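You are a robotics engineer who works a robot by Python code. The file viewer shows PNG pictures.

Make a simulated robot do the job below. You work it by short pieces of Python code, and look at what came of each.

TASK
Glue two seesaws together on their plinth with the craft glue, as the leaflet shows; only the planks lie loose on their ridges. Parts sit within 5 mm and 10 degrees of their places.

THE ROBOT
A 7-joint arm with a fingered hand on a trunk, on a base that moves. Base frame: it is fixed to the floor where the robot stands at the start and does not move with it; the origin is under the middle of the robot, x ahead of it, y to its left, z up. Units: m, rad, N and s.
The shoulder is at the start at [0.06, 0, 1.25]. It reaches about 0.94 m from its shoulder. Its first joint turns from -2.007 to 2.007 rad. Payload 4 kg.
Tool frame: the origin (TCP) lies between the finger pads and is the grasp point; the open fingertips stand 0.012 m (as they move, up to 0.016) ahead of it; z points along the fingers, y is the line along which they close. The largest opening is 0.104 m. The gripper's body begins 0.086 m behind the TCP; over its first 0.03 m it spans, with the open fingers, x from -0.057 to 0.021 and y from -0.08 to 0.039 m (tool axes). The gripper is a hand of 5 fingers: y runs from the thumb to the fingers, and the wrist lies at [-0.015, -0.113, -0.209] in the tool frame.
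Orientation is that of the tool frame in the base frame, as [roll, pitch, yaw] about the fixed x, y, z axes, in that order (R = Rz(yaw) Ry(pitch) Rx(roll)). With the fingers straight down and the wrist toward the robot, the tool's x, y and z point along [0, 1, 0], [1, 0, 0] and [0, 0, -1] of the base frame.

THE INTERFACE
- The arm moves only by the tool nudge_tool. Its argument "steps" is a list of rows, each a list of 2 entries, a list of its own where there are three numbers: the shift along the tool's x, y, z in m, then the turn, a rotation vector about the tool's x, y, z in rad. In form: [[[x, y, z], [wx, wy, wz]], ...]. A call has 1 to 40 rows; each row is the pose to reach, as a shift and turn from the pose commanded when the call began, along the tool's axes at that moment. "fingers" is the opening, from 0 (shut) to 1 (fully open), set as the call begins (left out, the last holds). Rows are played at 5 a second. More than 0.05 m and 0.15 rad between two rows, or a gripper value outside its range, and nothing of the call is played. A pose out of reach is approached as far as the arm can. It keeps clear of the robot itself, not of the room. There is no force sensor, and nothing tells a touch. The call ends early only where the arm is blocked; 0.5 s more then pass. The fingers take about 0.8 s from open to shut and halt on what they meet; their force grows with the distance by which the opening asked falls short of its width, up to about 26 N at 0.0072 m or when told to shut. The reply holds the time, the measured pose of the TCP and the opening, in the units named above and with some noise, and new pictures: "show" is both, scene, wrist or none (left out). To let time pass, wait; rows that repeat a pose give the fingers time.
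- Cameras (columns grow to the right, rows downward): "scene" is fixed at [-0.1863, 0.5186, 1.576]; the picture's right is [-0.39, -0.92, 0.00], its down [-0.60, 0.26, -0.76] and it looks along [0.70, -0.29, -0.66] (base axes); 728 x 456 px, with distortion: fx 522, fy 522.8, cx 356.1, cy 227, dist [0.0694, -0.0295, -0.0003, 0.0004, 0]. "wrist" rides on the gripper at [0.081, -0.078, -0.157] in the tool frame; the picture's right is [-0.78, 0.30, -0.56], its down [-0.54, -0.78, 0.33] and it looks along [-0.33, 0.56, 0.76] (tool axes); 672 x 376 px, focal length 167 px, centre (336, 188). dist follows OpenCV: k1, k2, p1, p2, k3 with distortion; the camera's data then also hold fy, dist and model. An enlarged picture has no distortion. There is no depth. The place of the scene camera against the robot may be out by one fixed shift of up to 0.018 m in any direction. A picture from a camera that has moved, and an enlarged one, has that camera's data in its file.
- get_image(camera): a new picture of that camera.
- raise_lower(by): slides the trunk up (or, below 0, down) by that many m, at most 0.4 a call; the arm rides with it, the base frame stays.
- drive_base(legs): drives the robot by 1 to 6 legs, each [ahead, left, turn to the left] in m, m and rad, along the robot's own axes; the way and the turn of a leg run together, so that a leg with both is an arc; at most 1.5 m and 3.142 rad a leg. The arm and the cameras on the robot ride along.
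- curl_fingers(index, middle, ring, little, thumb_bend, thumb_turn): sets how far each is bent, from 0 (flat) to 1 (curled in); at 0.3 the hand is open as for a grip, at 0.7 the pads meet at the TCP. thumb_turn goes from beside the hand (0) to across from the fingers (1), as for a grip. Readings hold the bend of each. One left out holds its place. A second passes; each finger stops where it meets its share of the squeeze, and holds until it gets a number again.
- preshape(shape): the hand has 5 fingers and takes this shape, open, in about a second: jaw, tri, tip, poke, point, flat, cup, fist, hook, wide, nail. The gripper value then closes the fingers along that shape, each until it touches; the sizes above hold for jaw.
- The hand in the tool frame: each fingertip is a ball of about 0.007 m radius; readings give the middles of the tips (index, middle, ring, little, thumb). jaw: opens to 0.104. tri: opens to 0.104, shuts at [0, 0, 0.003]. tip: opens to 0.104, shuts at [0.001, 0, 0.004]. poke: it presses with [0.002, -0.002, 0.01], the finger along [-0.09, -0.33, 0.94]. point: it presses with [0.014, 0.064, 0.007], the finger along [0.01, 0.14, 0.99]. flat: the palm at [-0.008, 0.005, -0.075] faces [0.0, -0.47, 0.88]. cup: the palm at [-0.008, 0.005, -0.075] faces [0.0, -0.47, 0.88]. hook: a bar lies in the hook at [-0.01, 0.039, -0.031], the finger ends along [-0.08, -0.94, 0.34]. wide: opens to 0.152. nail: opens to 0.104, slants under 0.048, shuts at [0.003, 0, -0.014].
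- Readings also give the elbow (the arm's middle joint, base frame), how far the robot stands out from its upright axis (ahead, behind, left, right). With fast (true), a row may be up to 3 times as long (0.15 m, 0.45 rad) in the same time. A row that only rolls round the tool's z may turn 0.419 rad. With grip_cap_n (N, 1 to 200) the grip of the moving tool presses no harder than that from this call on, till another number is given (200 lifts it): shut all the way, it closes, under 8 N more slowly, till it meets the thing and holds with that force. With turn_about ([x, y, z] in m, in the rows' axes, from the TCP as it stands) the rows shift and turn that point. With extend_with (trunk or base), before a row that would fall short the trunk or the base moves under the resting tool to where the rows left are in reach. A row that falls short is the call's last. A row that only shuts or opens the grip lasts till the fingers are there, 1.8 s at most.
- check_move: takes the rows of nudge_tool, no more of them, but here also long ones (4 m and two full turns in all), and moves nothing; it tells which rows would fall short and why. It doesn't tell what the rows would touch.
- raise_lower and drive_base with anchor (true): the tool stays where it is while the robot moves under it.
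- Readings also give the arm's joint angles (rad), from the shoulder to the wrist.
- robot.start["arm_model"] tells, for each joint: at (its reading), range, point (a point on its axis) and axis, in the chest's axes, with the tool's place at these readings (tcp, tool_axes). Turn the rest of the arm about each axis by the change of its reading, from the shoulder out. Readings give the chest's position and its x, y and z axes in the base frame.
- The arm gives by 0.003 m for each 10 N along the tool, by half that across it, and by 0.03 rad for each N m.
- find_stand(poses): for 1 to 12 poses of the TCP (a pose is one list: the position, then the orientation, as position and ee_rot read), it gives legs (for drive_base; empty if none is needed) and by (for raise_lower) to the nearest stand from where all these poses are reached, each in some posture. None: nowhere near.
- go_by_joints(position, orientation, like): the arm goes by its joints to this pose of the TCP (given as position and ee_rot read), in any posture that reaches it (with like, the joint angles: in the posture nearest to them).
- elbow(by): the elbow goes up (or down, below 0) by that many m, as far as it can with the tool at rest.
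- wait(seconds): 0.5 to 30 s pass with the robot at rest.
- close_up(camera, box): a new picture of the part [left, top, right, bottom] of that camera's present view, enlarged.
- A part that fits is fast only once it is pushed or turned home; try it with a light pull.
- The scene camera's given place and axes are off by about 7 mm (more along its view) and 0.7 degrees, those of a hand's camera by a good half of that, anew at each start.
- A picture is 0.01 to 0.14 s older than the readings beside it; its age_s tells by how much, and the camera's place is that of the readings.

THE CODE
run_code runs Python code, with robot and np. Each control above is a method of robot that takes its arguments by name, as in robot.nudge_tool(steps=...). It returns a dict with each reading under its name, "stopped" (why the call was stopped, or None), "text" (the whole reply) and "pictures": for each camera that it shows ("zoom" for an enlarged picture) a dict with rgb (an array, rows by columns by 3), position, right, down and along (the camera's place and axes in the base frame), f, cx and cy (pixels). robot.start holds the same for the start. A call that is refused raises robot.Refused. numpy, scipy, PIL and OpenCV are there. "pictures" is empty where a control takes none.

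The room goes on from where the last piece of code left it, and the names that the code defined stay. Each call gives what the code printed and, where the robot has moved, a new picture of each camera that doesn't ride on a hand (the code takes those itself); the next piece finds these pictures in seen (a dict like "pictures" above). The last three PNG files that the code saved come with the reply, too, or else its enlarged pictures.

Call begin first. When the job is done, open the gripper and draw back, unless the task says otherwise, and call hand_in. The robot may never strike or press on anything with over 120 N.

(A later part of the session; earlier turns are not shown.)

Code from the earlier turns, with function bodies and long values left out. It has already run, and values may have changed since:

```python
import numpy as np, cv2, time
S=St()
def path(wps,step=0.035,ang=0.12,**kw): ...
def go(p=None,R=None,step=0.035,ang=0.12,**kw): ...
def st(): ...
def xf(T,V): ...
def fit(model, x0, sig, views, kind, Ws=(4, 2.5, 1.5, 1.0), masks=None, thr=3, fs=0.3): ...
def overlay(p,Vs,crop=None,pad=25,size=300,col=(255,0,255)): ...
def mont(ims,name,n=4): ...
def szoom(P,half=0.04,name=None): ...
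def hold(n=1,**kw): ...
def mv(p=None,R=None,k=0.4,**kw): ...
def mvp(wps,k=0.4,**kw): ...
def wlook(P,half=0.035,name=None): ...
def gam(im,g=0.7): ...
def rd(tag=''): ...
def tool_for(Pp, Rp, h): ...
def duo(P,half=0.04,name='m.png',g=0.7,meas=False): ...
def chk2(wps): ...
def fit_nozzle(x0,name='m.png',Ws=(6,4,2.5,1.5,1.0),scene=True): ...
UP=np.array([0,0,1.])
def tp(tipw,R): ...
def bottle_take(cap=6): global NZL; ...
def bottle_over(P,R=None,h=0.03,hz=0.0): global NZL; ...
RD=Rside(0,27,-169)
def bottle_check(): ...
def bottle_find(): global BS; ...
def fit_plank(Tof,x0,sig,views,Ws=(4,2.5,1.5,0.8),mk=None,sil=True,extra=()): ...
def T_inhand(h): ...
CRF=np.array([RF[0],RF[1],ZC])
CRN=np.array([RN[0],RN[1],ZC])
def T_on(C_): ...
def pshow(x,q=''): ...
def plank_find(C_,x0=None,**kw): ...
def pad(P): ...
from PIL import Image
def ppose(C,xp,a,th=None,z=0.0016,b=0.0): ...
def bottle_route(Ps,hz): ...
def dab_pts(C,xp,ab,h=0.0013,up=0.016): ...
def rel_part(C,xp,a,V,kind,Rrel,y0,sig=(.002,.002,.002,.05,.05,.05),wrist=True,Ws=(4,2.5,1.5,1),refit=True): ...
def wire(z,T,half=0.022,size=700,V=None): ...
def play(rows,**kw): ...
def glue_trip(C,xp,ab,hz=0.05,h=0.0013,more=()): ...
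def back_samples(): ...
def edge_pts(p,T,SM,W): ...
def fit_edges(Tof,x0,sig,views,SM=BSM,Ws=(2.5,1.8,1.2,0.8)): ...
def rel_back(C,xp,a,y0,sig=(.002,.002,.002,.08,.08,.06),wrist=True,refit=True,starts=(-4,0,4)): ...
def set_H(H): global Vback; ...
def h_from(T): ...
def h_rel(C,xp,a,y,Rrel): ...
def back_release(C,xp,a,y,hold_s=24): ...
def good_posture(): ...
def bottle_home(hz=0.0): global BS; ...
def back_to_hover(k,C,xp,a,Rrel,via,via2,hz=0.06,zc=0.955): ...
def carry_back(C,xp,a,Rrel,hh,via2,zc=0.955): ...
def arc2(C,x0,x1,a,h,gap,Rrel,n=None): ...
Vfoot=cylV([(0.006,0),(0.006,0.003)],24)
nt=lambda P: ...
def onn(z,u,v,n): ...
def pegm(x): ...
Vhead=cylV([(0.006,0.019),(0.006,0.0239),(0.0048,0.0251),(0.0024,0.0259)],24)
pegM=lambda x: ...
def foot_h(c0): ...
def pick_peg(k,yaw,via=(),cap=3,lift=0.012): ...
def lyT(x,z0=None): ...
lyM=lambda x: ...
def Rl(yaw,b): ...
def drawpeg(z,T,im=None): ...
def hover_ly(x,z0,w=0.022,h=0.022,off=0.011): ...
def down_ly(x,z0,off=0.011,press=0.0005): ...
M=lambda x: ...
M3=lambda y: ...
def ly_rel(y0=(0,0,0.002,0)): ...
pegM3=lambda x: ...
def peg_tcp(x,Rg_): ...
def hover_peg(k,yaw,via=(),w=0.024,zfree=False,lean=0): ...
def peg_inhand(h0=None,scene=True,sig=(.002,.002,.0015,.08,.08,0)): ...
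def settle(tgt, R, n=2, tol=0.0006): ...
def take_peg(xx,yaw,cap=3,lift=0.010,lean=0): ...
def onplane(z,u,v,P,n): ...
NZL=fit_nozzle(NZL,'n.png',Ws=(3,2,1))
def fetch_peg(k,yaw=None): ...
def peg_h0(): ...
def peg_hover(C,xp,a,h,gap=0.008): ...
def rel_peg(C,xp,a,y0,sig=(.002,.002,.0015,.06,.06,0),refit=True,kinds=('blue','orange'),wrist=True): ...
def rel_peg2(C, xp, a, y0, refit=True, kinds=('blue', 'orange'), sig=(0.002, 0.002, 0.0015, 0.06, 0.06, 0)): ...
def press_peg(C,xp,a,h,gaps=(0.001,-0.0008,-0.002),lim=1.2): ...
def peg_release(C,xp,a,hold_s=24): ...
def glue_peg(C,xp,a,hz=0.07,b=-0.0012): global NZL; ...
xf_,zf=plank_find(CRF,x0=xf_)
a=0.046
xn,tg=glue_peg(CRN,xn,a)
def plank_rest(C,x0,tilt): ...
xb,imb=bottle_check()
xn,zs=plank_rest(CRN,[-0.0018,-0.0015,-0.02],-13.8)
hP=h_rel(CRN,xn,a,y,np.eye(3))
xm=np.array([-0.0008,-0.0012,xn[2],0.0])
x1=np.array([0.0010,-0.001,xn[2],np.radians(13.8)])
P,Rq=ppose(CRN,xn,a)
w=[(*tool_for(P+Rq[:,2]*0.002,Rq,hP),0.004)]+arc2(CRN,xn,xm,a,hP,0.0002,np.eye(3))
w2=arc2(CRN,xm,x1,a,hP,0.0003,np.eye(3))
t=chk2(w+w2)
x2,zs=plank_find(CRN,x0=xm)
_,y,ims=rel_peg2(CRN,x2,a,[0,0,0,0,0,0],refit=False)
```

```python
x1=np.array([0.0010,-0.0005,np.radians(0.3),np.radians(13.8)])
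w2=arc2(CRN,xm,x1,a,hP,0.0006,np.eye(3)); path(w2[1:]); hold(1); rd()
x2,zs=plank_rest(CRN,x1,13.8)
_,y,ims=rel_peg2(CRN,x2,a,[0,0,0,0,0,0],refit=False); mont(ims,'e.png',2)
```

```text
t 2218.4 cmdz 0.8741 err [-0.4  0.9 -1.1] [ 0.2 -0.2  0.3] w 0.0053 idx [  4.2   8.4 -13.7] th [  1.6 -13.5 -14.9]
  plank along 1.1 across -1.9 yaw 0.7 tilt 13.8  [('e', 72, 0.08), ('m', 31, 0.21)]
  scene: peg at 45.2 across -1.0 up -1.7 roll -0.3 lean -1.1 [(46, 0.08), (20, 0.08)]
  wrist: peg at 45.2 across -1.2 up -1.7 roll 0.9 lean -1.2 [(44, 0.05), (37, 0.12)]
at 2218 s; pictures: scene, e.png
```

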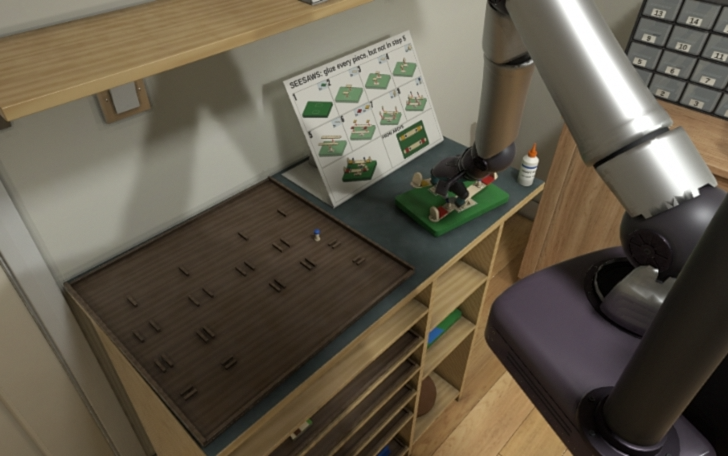

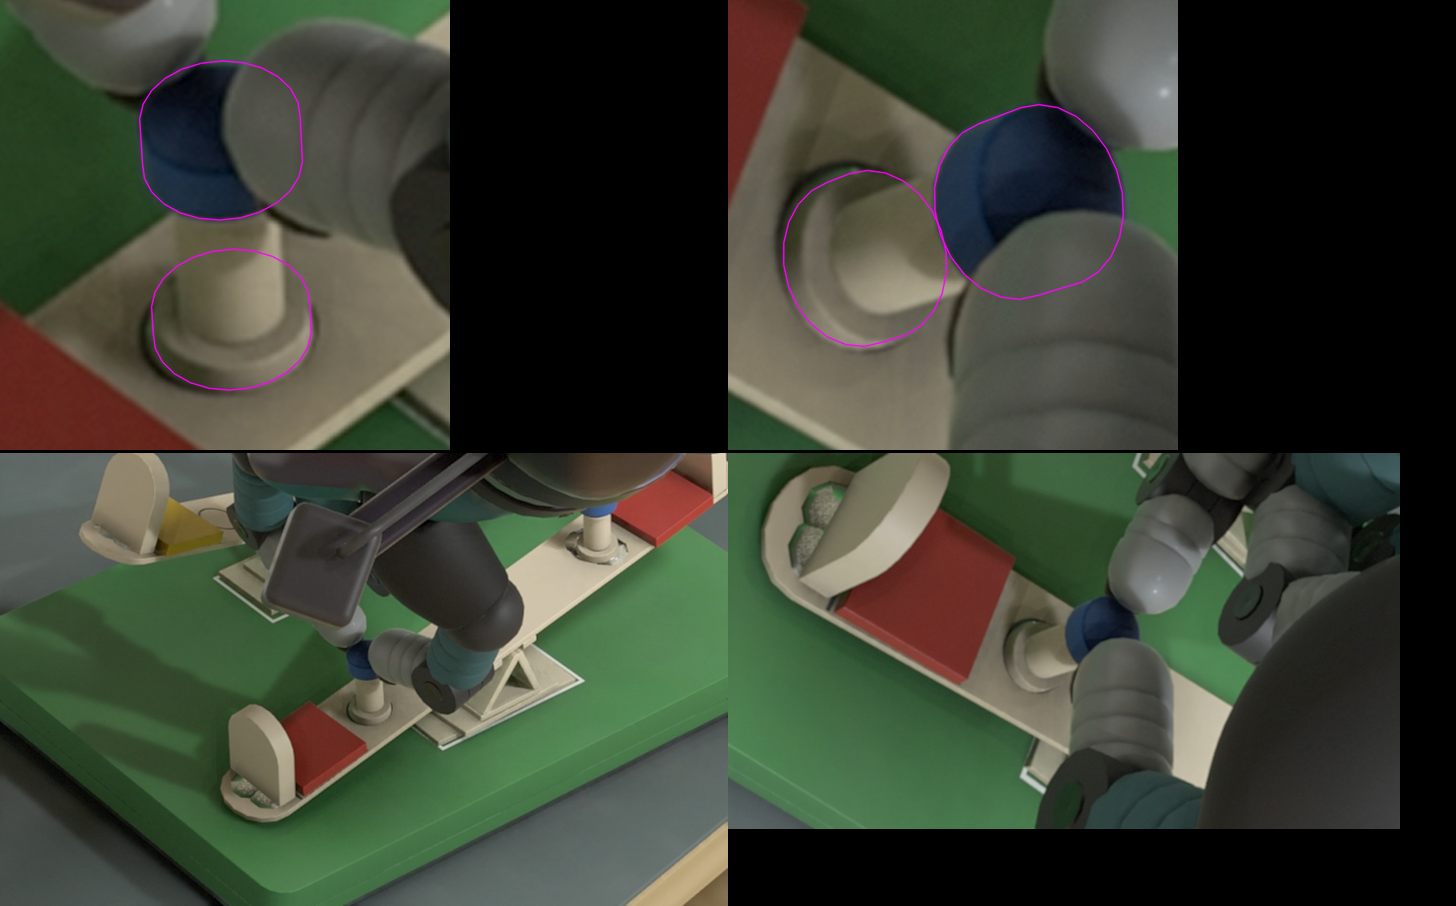

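```python
xn=x2
def press_here(C,xp,a,steps=(0.0012,0.001,0.001,0.001,0.001),lim=1.3):
    P,Rq=ppose(C,xp,a)
    for d in steps:
        go(S.p-Rq[:,2]*d); hold(1); e=(np.array(S.r['position'])-S.p)@Rq[:,2]*1000; rd('e %.1f'%e)
        if e>lim: break
    print('since dab',S.r['clock']-tg)
press_here(CRN,xn,a)
x2,zs=plank_rest(CRN,xn,13.9)
_,y,ims=rel_peg2(CRN,x2,a,[0,0,0,0,0,0],refit=False); mont(ims,'e.png',2)
```

```text
e 0.2 t 2219.1 cmdz 0.8729 err [ 0.1 -1.   0.5] [ 0.2 -0.2  0.3] w 0.0055 idx [  4.    7.5 -13.4] th [  1.6 -13.5 -14.9]
e 0.8 t 2219.7 cmdz 0.8719 err [ 0.  -0.4  1. ] [ 0.2 -0.2  0.3] w 0.0058 idx [  3.7   9.1 -13.8] th [  1.6 -13.5 -14.9]
e 1.6 t 2220.3 cmdz 0.8710 err [0.6 1.2 1.4] [ 0.2 -0.3  0.3] w 0.0063 idx [  3.7   9.1 -13.8] th [  1.6 -13.5 -14.9]
since dab 38.90000000000009
  plank along 0.3 across -1.9 yaw 1.1 tilt 13.9  [('e', 67, 0.08), ('m', 26, 0.56)]
  scene: peg at 47.4 across 0.8 up 0.5 roll 0.6 lean 0.4 [(50, 0.06), (23, 0.11)]
  wrist: peg at 47.7 across 1.0 up 0.5 roll 1.1 lean 0.5 [(46, 0.04), (42, 0.19)]
at 2220 s; pictures: scene, e.png
```

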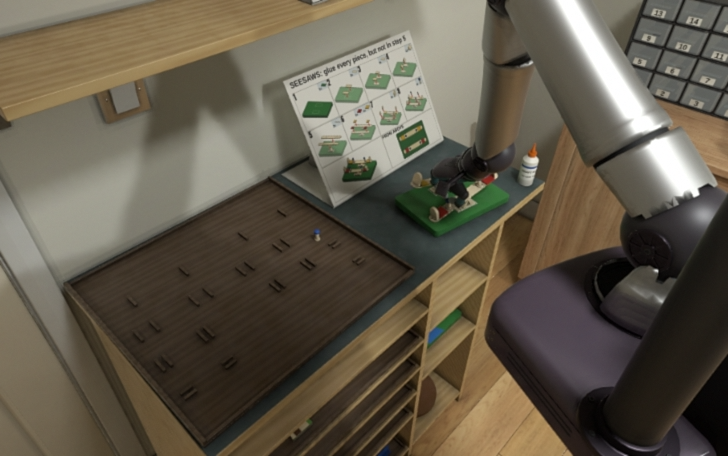

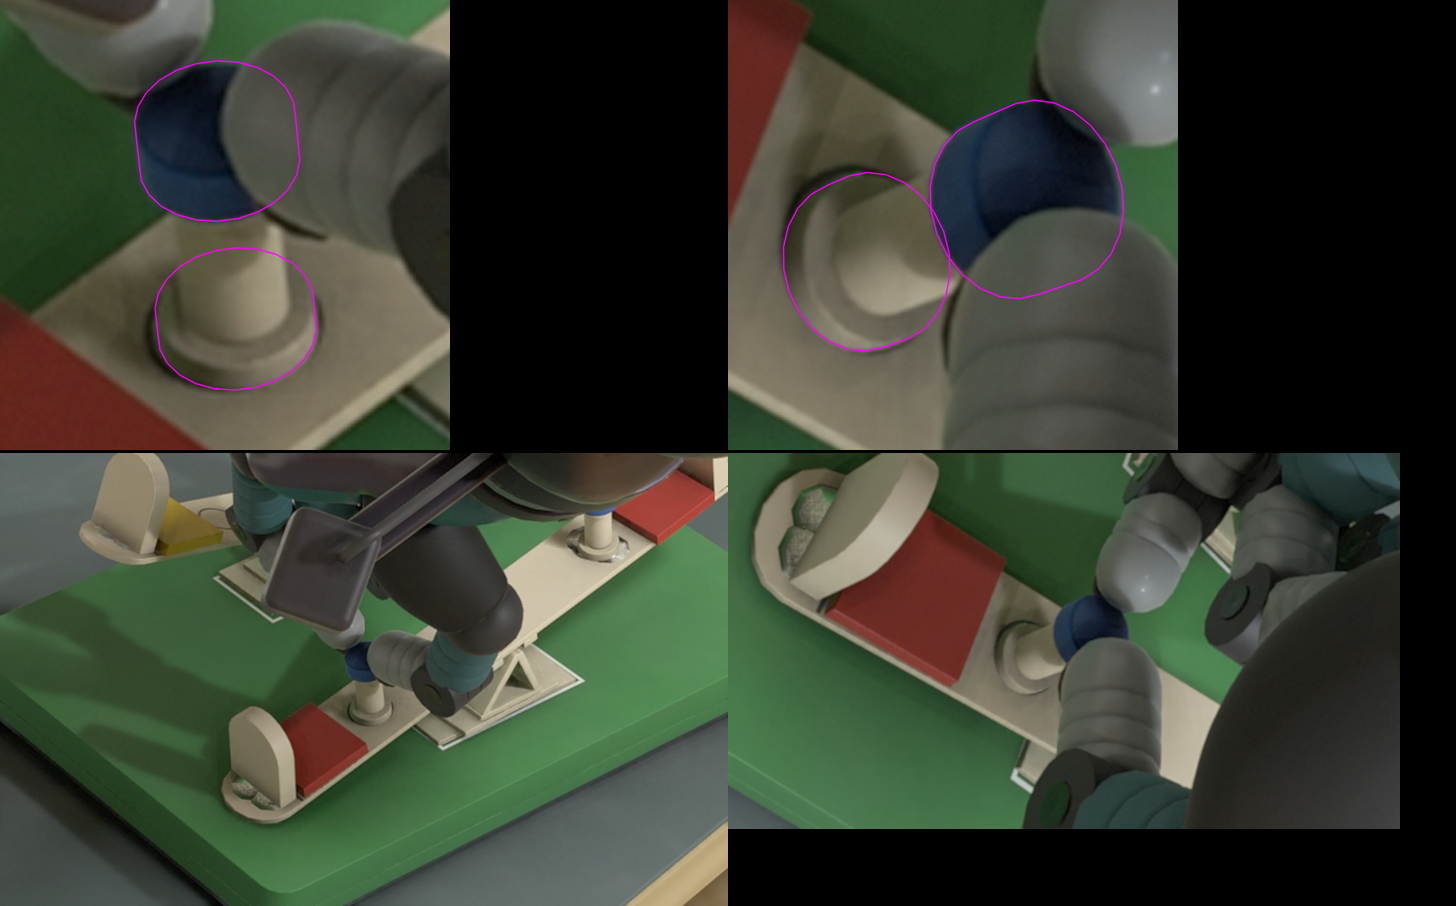

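```python
_,y,ims=peg_release(CRN,xn,a,hold_s=26); mont(ims,'e.png',2)
```

```text
held t 2246.3 cmdz 0.8710 err [-0.5 -1.5  0.7] [ 0.2 -0.3  0.3] w 0.0057 idx [  3.7   9.1 -13.8] th [  2.9 -13.3 -14.6]
open t 2248.8 cmdz 0.8710 err [ 0.2 -1.3 -0.2] [ 0.2 -0.2  0.3] w 0.0205 idx [  2.1  18.4 -12.9] th [  2.9 -18.  -14.5]
  scene: peg at 44.9 across -0.6 up -2.5 roll 1.3 lean 0.6 [(71, 0.06), (23, 0.14)]
  wrist: peg at 44.8 across -0.9 up -2.5 roll 1.9 lean 0.3 [(80, 0.11), (34, 0.18)]
at 2249 s; pictures: scene, e.png
```

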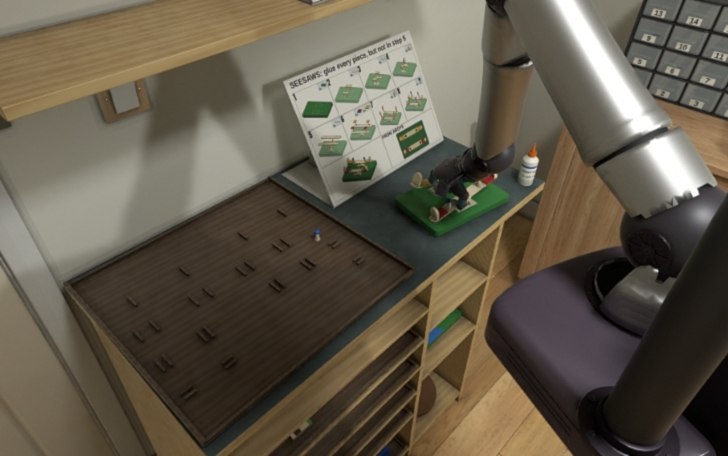

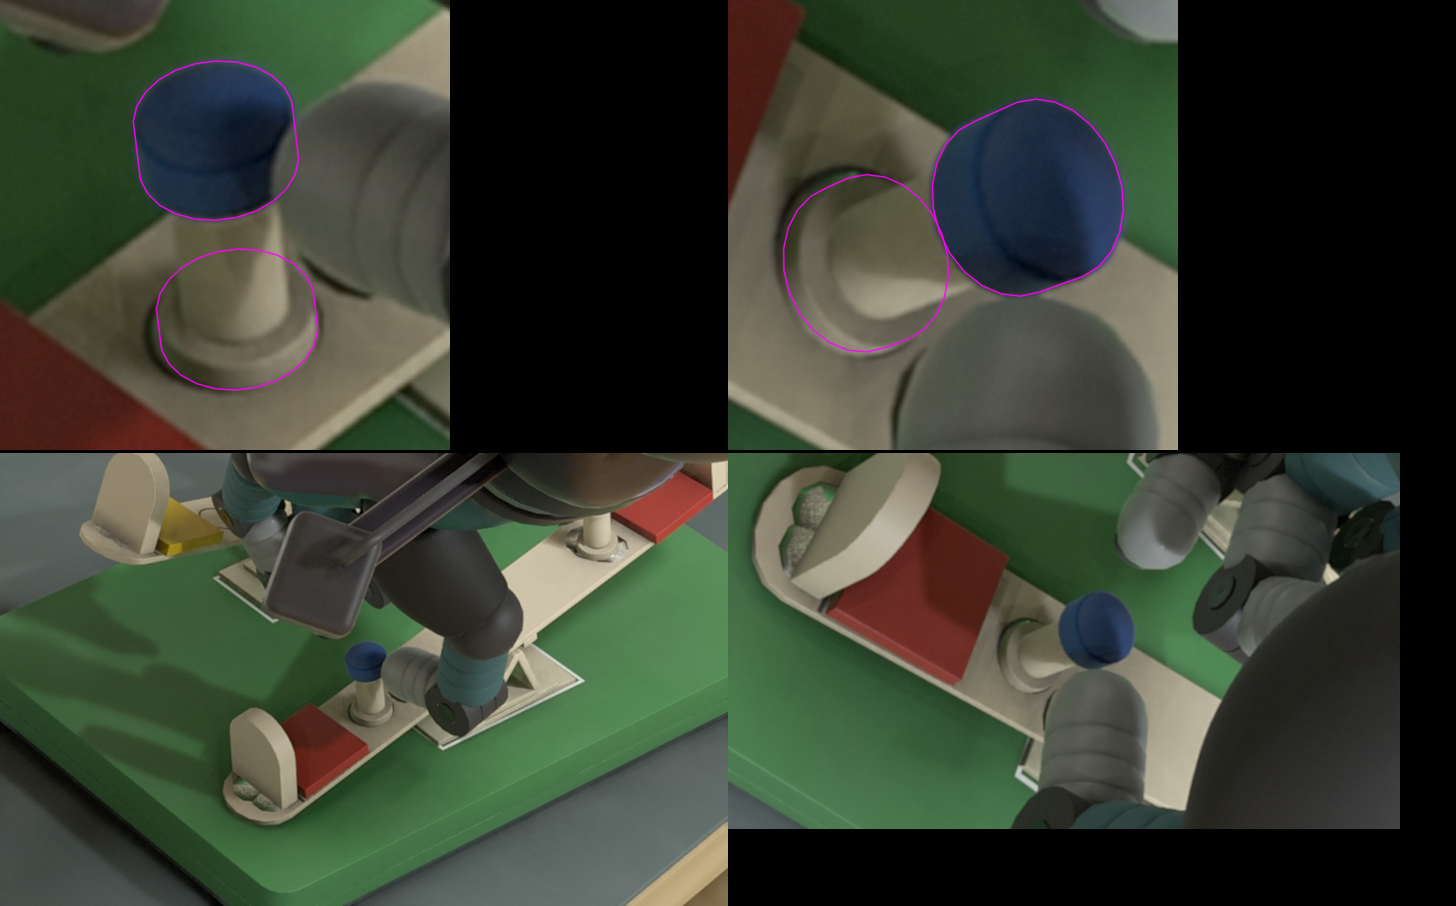

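```python
P,Rq=ppose(CRN,xn,a)
mvp([(S.p+Rq[:,2]*0.014,S.R,0.01),(S.p+Rq[:,2]*0.014+UP*0.08,S.R)])
good_posture(); st()
xn,zs=plank_rest(CRN,xn,13.9); xf_,zf=plank_rest(CRF,xf_,-13.8)
Image.fromarray(gam(szoom((CRN+CRF)/2,0.08)['rgb'])).save('e.png')
def glue_peg(C,xp,a,hz=0.07,b=-0.0012):
    global NZL
    bottle_find(); xp,zs=plank_rest(C,xp,np.degrees(xp[3]))
    P,Rq=ppose(C,xp,a)
    t=chk2(bottle_route([P],hz)); assert t.startswith('every'),t
    bottle_take(); assert S.r['joint angles'][4]<0.3, 'flipped wrist'
    bottle_over(P,R=RD,h=0.022,hz=hz)
    mv(*tp(P+UP*0.014,RD),step=0.01)
    for i in range(2): NZL=fit_nozzle(NZL,None,Ws=(4,3,2,1))
    t=dab_pts(C,xp,[(a,b)],up=0.014); rd(); duo(P,0.03,'m.png'); return xp,t
xf_,tg=glue_peg(CRF,xf_,a)
```

```text
q [ 1.24  0.89  0.93  1.68 -0.78  0.37 -0.06]
flip, lowest z 1.0035021342557429
t 2255.7 p [0.5608, -0.2488, 1.0302] w 0.0205 err mm [0. 0. 0.] deg [0. 0. 0.] 
  q [0.419, 0.674, -0.246, 1.672, -1.97, -0.527, 1.6] elbow [0.2582, -0.0879, 1.4766] trunk [-0.785, 0.205] base [-0.001, 0.0044, -0.003]
t 2255.7 p [0.5608, -0.2488, 1.0302] w 0.0205 err mm [0. 0. 0.] deg [0. 0. 0.] 
  q [0.419, 0.674, -0.246, 1.672, -1.97, -0.527, 1.6] elbow [0.2582, -0.0879, 1.4766] trunk [-0.785, 0.205] base [-0.001, 0.0044, -0.003]
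  plank along 0.4 across -1.9 yaw 1.5 tilt 13.9  [('e', 87, 0.11), ('m', 26, 0.5)]
  plank along -1.5 across -0.9 yaw 1.2 tilt -13.8  [('e', 85, 0.09), ('m', 31, 0.23)]
bottle [ 0.609 -0.315] [(71, 0.21), (70, 0.24), (72, 0.1)]
bottle [ 0.6086 -0.3175] [(60, 0.28), (71, 0.29), (74, 0.07)]
edge gap 0.03746613292291523
  plank along -1.5 across -0.9 yaw 1.2 tilt -13.8  [('e', 86, 0.07), ('m', 30, 0.23)]
t 2265.9 p [0.544, -0.3418, 0.8657] w 0.0615 err mm [ 1.3 -1.5 -0.4] deg [-0.02 -0.02  0.18] 
  q [1.159, 1.578, 0.302, 1.473, -0.857, -1.216, 1.388] elbow [0.1991, -0.3197, 1.2043] trunk [-0.785, 0.205] base [-0.0009, 0.0044, -0.003]
shut t 2270.9 cmdz 0.8599 err [ 0.5  0.3 -1.1] [ 0.  -0.1 -0.2] w 0.0313 idx [ 8.3 21.8  3.8] th [ -0.3 -24.2   2.6]
t 2279.0 p [0.6746, -0.0633, 0.9617] w 0.03 err mm [0.8 1.1 1. ] deg [ 0.03  0.05 -0.03] 
  q [0.216, 1.105, -0.241, 1.613, -1.082, -1.267, -0.63] elbow [0.3633, -0.0658, 1.3643] trunk [-0.785, 0.205] base [-0.0009, 0.0044, -0.003]
tip in tool [71.5  0.9 -6.3] [4.4 0.7] [(68, 0.43), (73, 0.07), (53, 0.42), (62, 0.05)] tip world [ 0.6364 -0.0498  0.9012]
tip in tool [72.5  0.3 -7.9] [4.4 1.3] [(70, 0.23), (67, 0.17), (75, 0.4), (67, 0.06)] tip world [ 0.6341 -0.0535  0.8923]
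tip in tool [72.6  0.3 -7.9] [4.4 1.4] [(70, 0.21), (68, 0.18), (72, 0.52), (65, 0.06)] tip world [ 0.634  -0.0535  0.8923]
 t 2282.0 cmdz 0.9519 err [-0.2  1.   0.3] [ 0.   0.1 -0. ] w 0.03 idx [ 8.6 21.2  4.7] th [  1.  -23.9   2.4]
at 2282 s; pictures: scene, e.png, n.png, m.png
```

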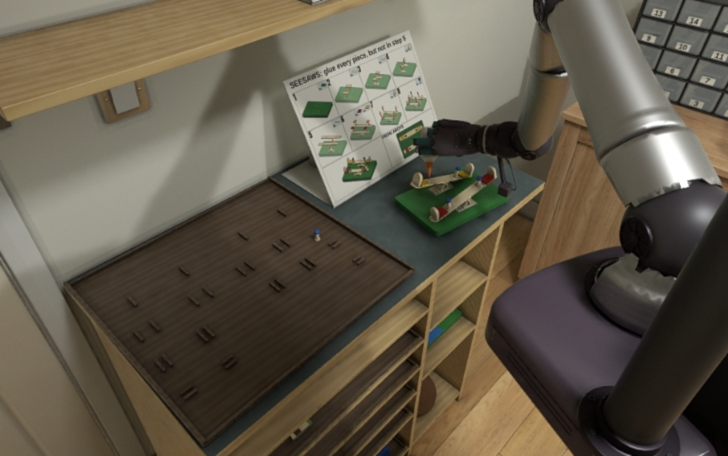

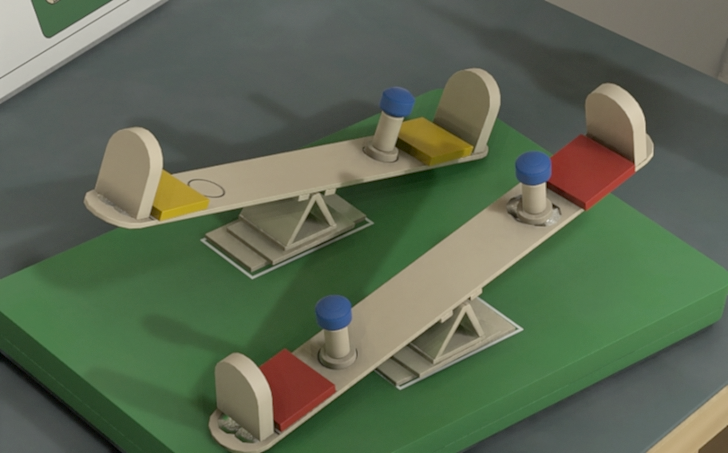

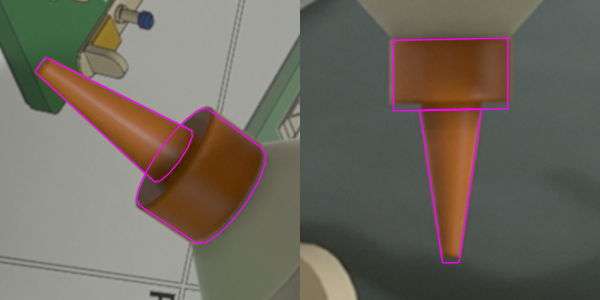

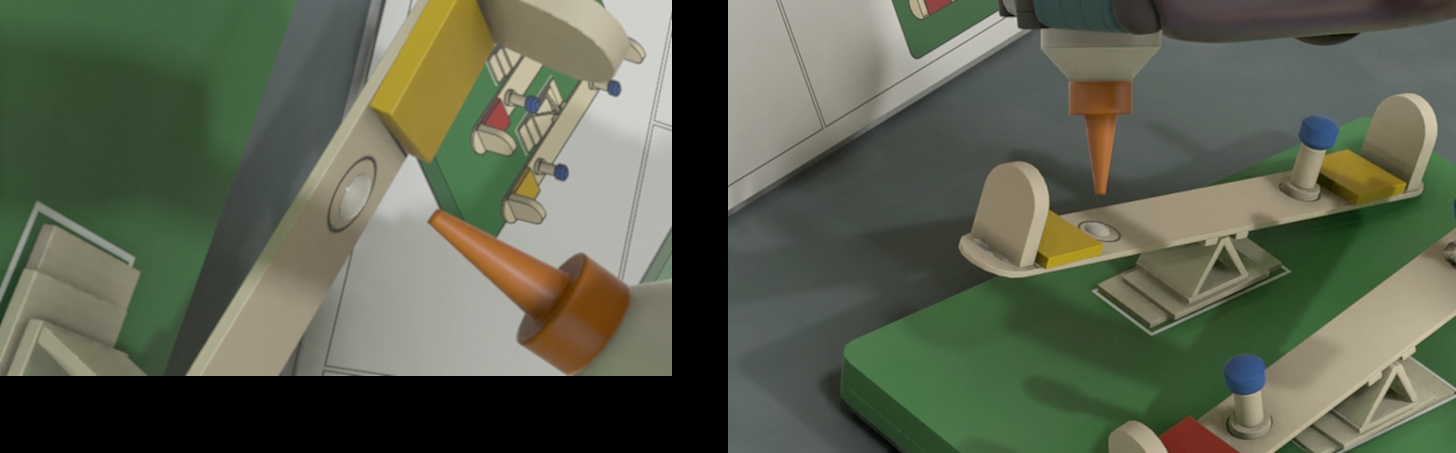

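```python
z=bottle_home(0.07); xb,imb=bottle_check()
xf_,zs=plank_rest(CRF,xf_,-13.8)
ims=fetch_peg('p2'); mont(ims+[imb],'e.png',2)
```

```text
0.002 t 2289.9 cmdz 0.8619 err [ 1.5 -1.1 -0.8] [-0.1 -0.   0.2] w 0.0295 idx [ 9.1 20.5  4. ] th [  0.1 -24.    2.6]
-0.001 t 2290.4 cmdz 0.8589 err [-0.1 -1.3  0.1] [-0.  -0.1  0.2] w 0.0295 idx [ 9.1 20.5  4. ] th [  0.8 -23.5   2.5]
-0.003 t 2291.0 cmdz 0.8569 err [-0.  -0.9  0.6] [-0.2 -0.1  0.2] w 0.0295 idx [ 9.1 20.5  4. ] th [  0.8 -23.5   2.5]
-0.005 t 2291.5 cmdz 0.8549 err [0.3 0.3 2.1] [-0.2 -0.1  0.2] w 0.0295 idx [ 9.1 20.5  4. ] th [  1.9 -23.8   2.7]
bottle(scene) [ 0.6068 -0.3188] [(59, 0.32), (40, 0.3), (57, 0.08)]
  plank along -1.9 across -0.9 yaw 1.2 tilt -13.8  [('e', 84, 0.09), ('m', 29, 0.19)]
p2 wrist [0.6121 0.234  0.8245] [ 1.1 -1.1] [(80, 0.04), (48, 0.14)]
left [ 1.6 -1.   0.2] z off -2.0
pre t 2307.9 cmdz 0.8393 err [-1.8  0.1 -1.5] [ 0.1 -0.   0. ] w 0.0246 idx [  2.2  18.3 -14.1] th [  3.8 -20.  -15.3]
shut t 2309.5 cmdz 0.8393 err [-2.   0.2 -1. ] [ 0.1 -0.   0. ] w 0.0061 idx [  3.9   8.5 -14.1] th [  1.8 -12.6 -14.6]
up t 2310.4 cmdz 0.8493 err [-1.7  1.4 -0.8] [ 0.1 -0.   0. ] w 0.0052 idx [  3.9   8.5 -14.1] th [  1.8 -12.6 -14.6]
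since dab 28.40000000000009
at 2310 s; pictures: scene, e.png
```

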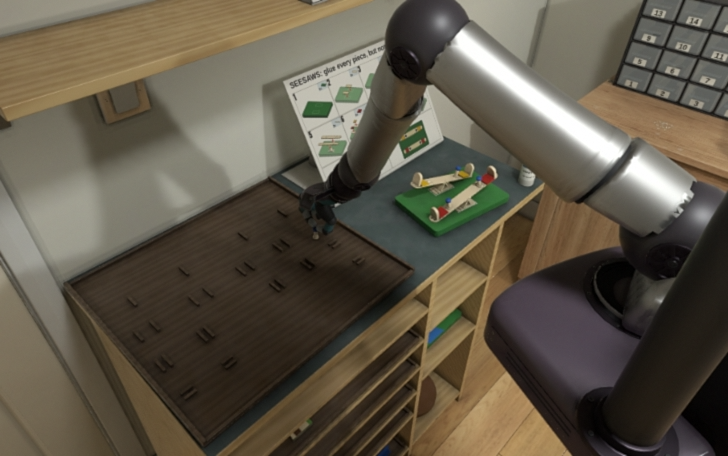

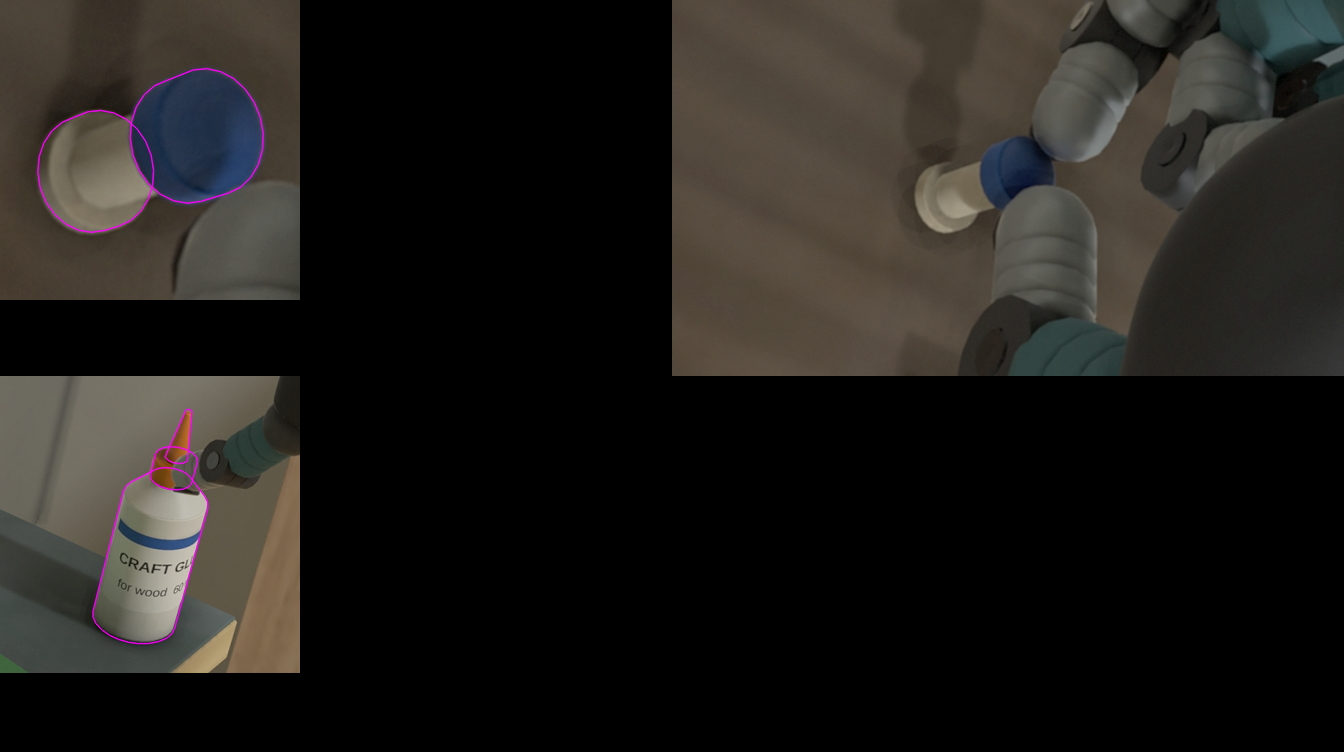

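```python
h0=peg_h0(); h0[0]+=0.002
def inh(h0):
    m=lambda h:[xf(T_inhand(h),Vhead),xf(T_inhand(h),Vfoot)]; zw=wlook(S.p-UP*0.005,0.025)
    h,q=fit(m,h0,(.002,.001,.0007,.05,.08,0),[zw],['blue','orange'],Ws=(4,3,2,1),thr=2); print((h[:3]*1000).round(1),np.degrees(h[3:5]).round(1),q,S.r['gripper_width'])
    return h,overlay(zw,m(h),size=400)
h1,i1=inh(h0); hold(4); h2,i2=inh(h1); rd()
zs=szoom(S.p-UP*0.005,0.015)
mont([i1,i2,gam(zs['rgb'])],'e.png',2)
```

```text
[  7.2   2.6 -15.8] [ 2.8 -4.9] [(54, 0.04), (61, 0.08)] 0.0052
[  7.3   2.7 -15.6] [ 2.9 -5. ] [(56, 0.05), (59, 0.05)] 0.0052
 t 2311.3 cmdz 0.8493 err [-1.5  1.4 -0.6] [ 0.1 -0.   0. ] w 0.0052 idx [  3.9   8.5 -14.1] th [  1.8 -12.6 -14.6]
at 2311 s; pictures: scene, e.png
```

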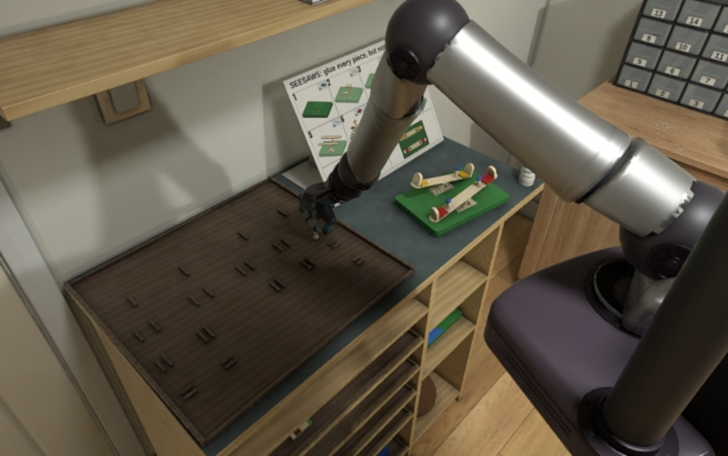

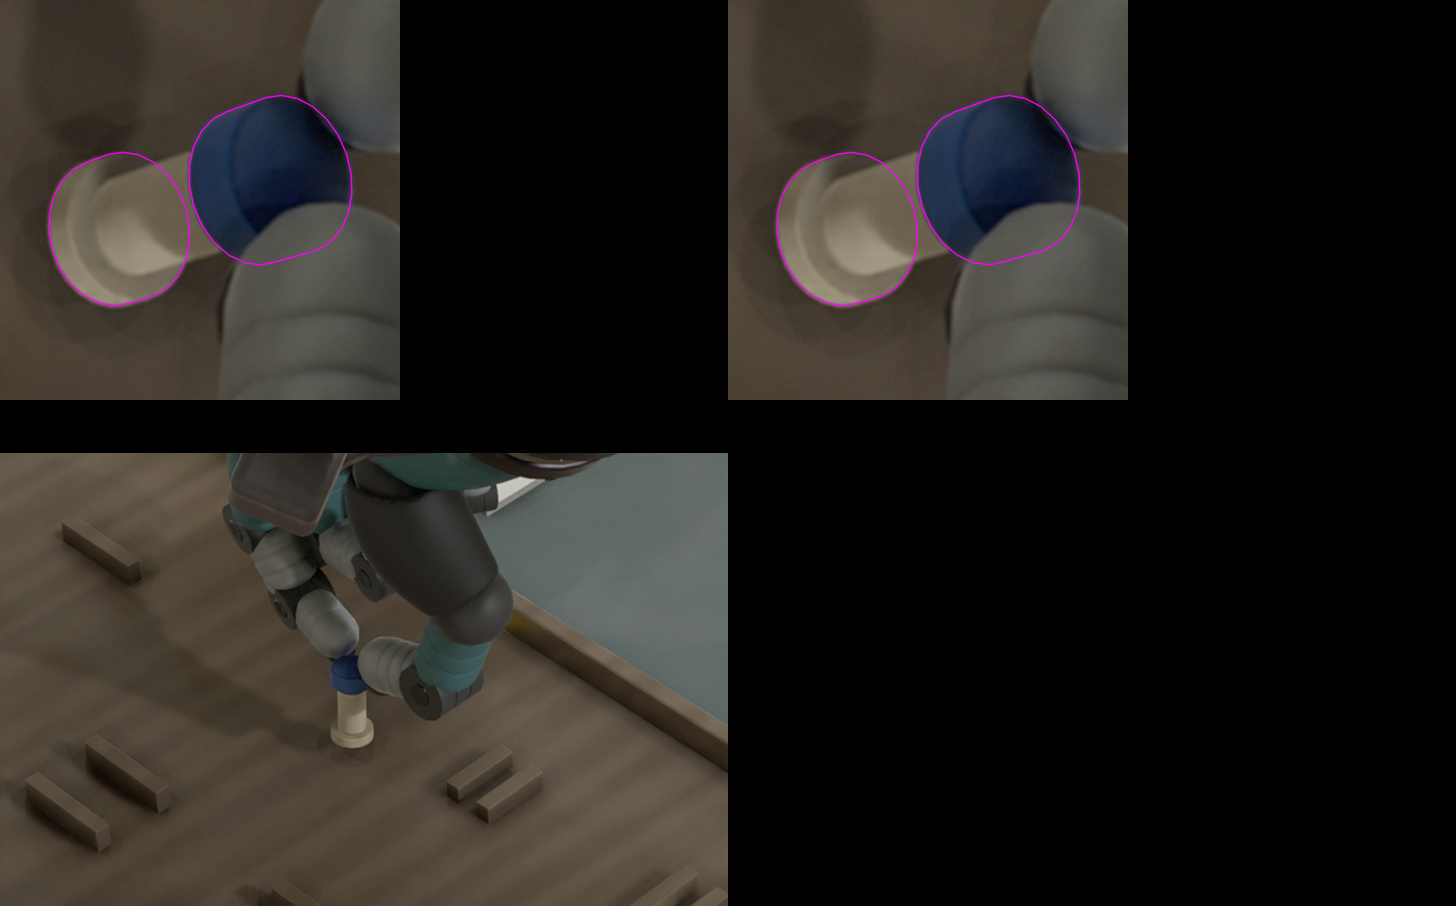

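```python
hP=h2.copy()
peg_hover(CRF,xf_,a,hP); st()
_,y,ims=rel_peg2(CRF,xf_,a,[0,0,0.008,0,0,0],refit=False); mont(ims,'e.png',2)
```

```text
t 2316.0 cmdz 0.9009 err [-0.9  0.4  0.4] [ 0.  -0.   0.1] w 0.0055 idx [  3.9   8.5 -14.1] th [  1.8 -12.6 -14.6]
t 2316.0 p [0.638, -0.0631, 0.9013] w 0.0055 err mm [-0.9  0.4  0.4] deg [ 0.04 -0.01  0.09] 
  q [0.857, 1.239, 0.85, 1.567, -1.243, 0.188, 0.367] elbow [0.2747, -0.2461, 1.3182] trunk [-0.785, 0.205] base [-0.0009, 0.0044, -0.003]
  scene: peg at 46.4 across 0.8 up 8.3 roll -2.3 lean 0.1 [(68, 0.19), (55, 0.19)]
  wrist: peg at 46.5 across 0.5 up 8.3 roll -2.0 lean 1.8 [(61, 0.12), (14, 0.18)]
at 2316 s; pictures: scene, e.png
```

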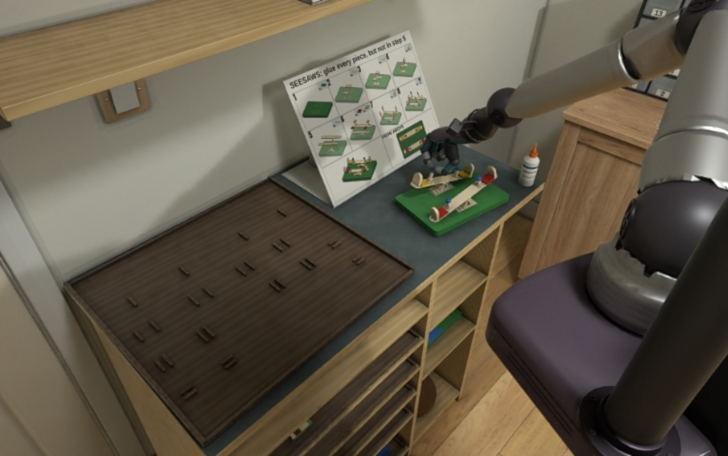

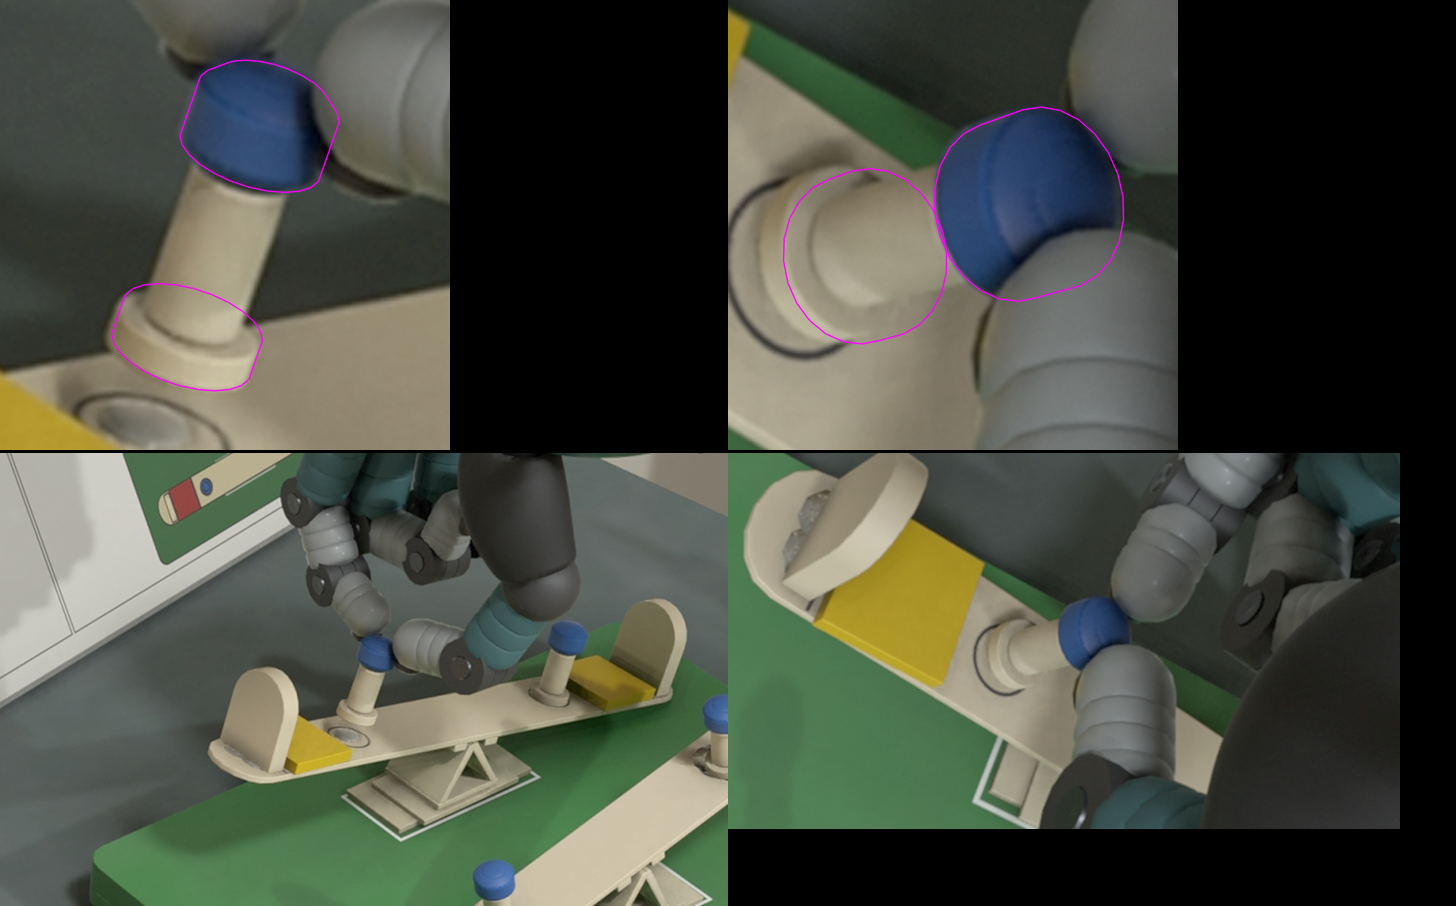

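```python
for y0 in ([0.002,0.0003,0.0083,-0.03,-0.07,0],[0.003,0.000,0.008,-0.03,-0.11,0]):
    _,y,ims=rel_peg2(CRF,xf_,a,y0,refit=False,sig=(.0015,.0015,.001,.04,.06,0))
mont(ims[:2],'e.png',2)
```

```text
scene: peg at 48.2 across 1.9 up 8.8 roll -0.9 lean -2.3 [(74, 0.26), (58, 0.08)]
  wrist: peg at 49.1 across 1.9 up 8.8 roll 0.8 lean -4.1 [(60, 0.06), (41, 0.12)]
  scene: peg at 48.2 across 2.0 up 8.9 roll -0.8 lean -2.5 [(68, 0.21), (55, 0.1)]
  wrist: peg at 49.2 across 2.0 up 8.9 roll 0.9 lean -4.2 [(60, 0.07), (41, 0.13)]
at 2316 s; pictures: e.png
```

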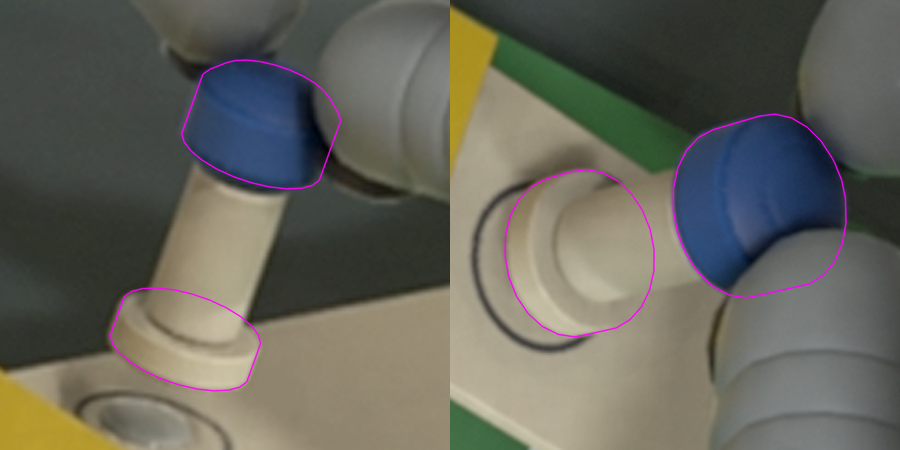

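```python
y[:3]-=[0.0003,0.0003,0.0004]
hP=h_rel(CRF,xf_,a,y,np.eye(3)); hP[5]=0; print(hP[:3]*1000,np.degrees(hP[3:]))
P,Rq=ppose(CRF,xf_,a)
mv(*tool_for(P+Rq[:,2]*0.0035,Rq,hP),step=0.006); rd()
_,y,ims=rel_peg2(CRF,xf_,a,[0.0005,0,0.0035,0,-0.02,0],refit=False,sig=(.0015,.0015,.001,.04,.06,0)); mont(ims,'e.png',2)
```

```text
[  8.5643   3.0891 -15.5633] [ 2.8867 -8.2403  0.    ]
 t 2316.8 cmdz 0.8959 err [-0.6  0.3 -0.3] [ 0.   0.1 -0.1] w 0.0055 idx [  3.9   8.5 -14.1] th [  1.8 -12.6 -14.6]
  scene: peg at 47.4 across 0.7 up 4.1 roll -0.4 lean -0.2 [(70, 0.17), (54, 0.11)]
  wrist: peg at 48.6 across 2.1 up 4.1 roll 3.5 lean -3.7 [(60, 0.06), (49, 0.15)]
at 2317 s; pictures: scene, e.png
```

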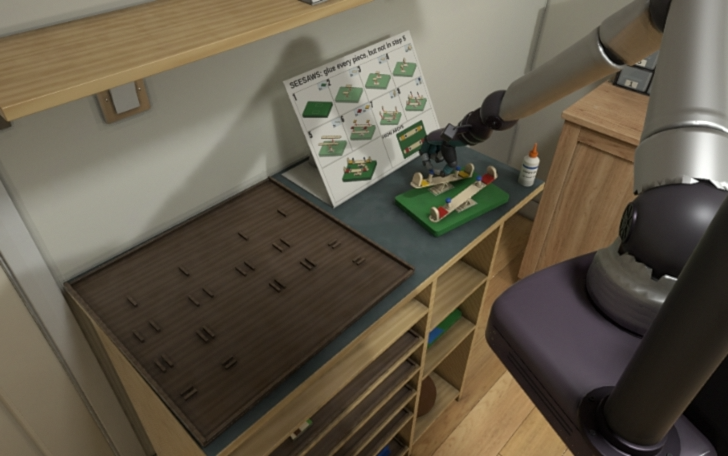

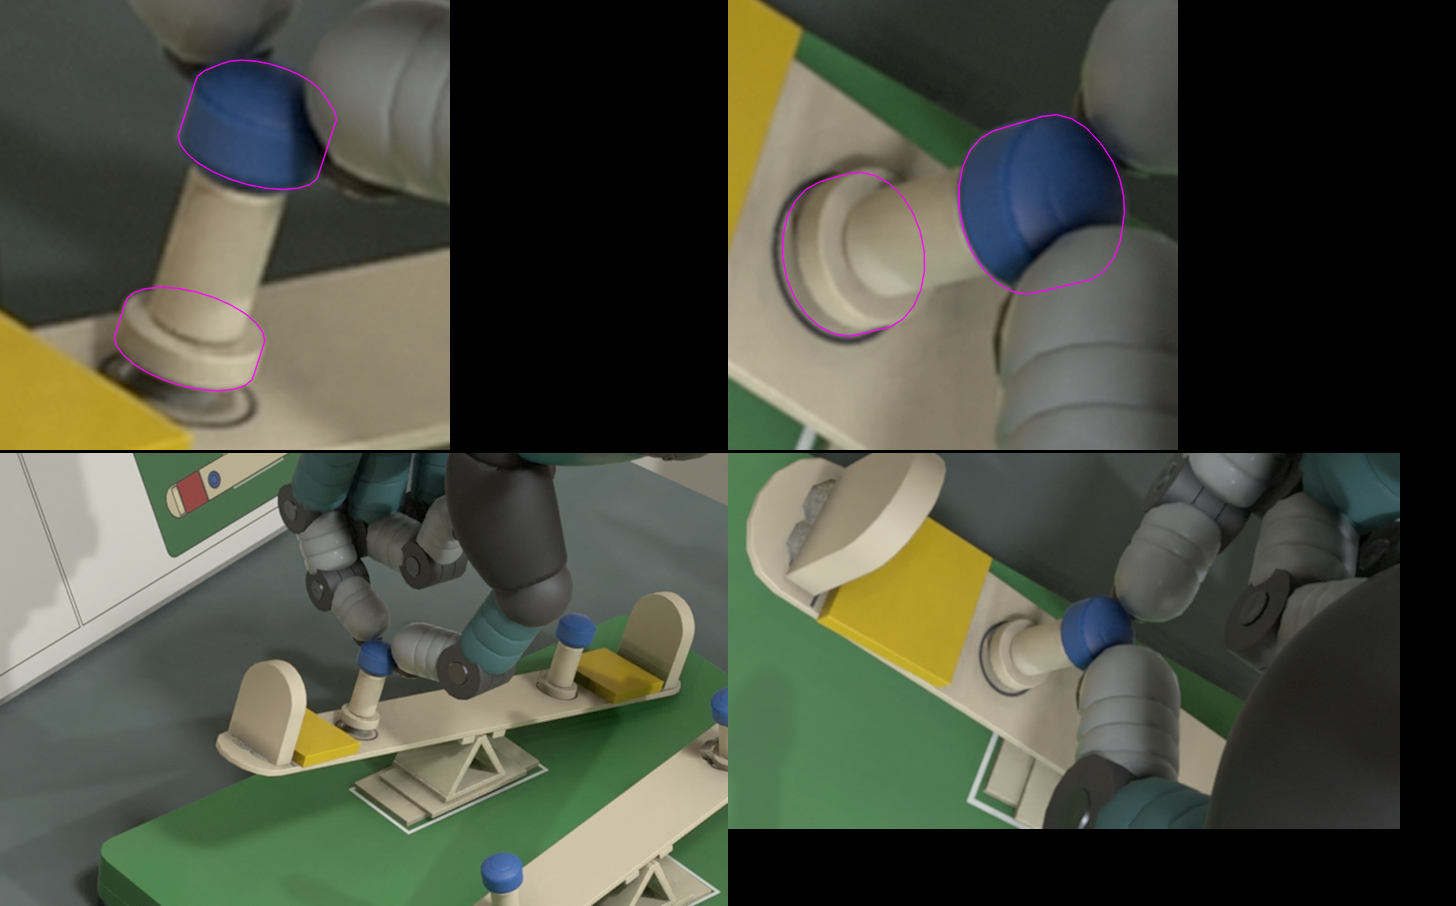

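```python
y=np.array([0.0011,0.0004,0.0038,0,np.radians(-0.7),0])
hP=h_rel(CRF,xf_,a,y,np.eye(3)); hP[5]=0; print(hP[:3]*1000,np.degrees(hP[3:]))
xm=np.array([-0.0008,-0.0003,xf_[2],0.0]); x1=np.array([0.0010,0.0,xf_[2]*0.5,np.radians(13.8)])
w=[(*tool_for(P+Rq[:,2]*0.0015,Rq,hP),0.004)]+arc2(CRF,xf_,xm,a,hP,0.0002,np.eye(3)); w2=arc2(CRF,xm,x1,a,hP,0.0005,np.eye(3))
t=chk2(w+w2); assert t.startswith('every'),t
path(w); rd()
x2,zs=plank_find(CRF,x0=xm)
_,y,ims=rel_peg2(CRF,x2,a,[0,0,0,0,0,0],refit=False); mont(ims,'e.png',2)
```

```text
[  9.3667   3.0841 -14.8737] [ 2.851 -8.918  0.   ]
 t 2319.2 cmdz 0.8836 err [0.9 0.8 0.3] [-0.2 -0.1 -0.1] w 0.0055 idx [  3.9   8.5 -14.1] th [  1.8 -12.6 -14.6]
  plank along -0.2 across -2.3 yaw -0.4 tilt 1.5  [('e', 64, 0.1), ('m', 26, 0.39)]
  scene: peg at 46.3 across 0.6 up -0.0 roll -3.3 lean -3.3 [(54, 0.15), (10, 0.19)]
  wrist: peg at 45.8 across 1.1 up -0.0 roll -3.8 lean -3.6 [(54, 0.06), (28, 0.17)]
at 2319 s; pictures: scene, e.png
```

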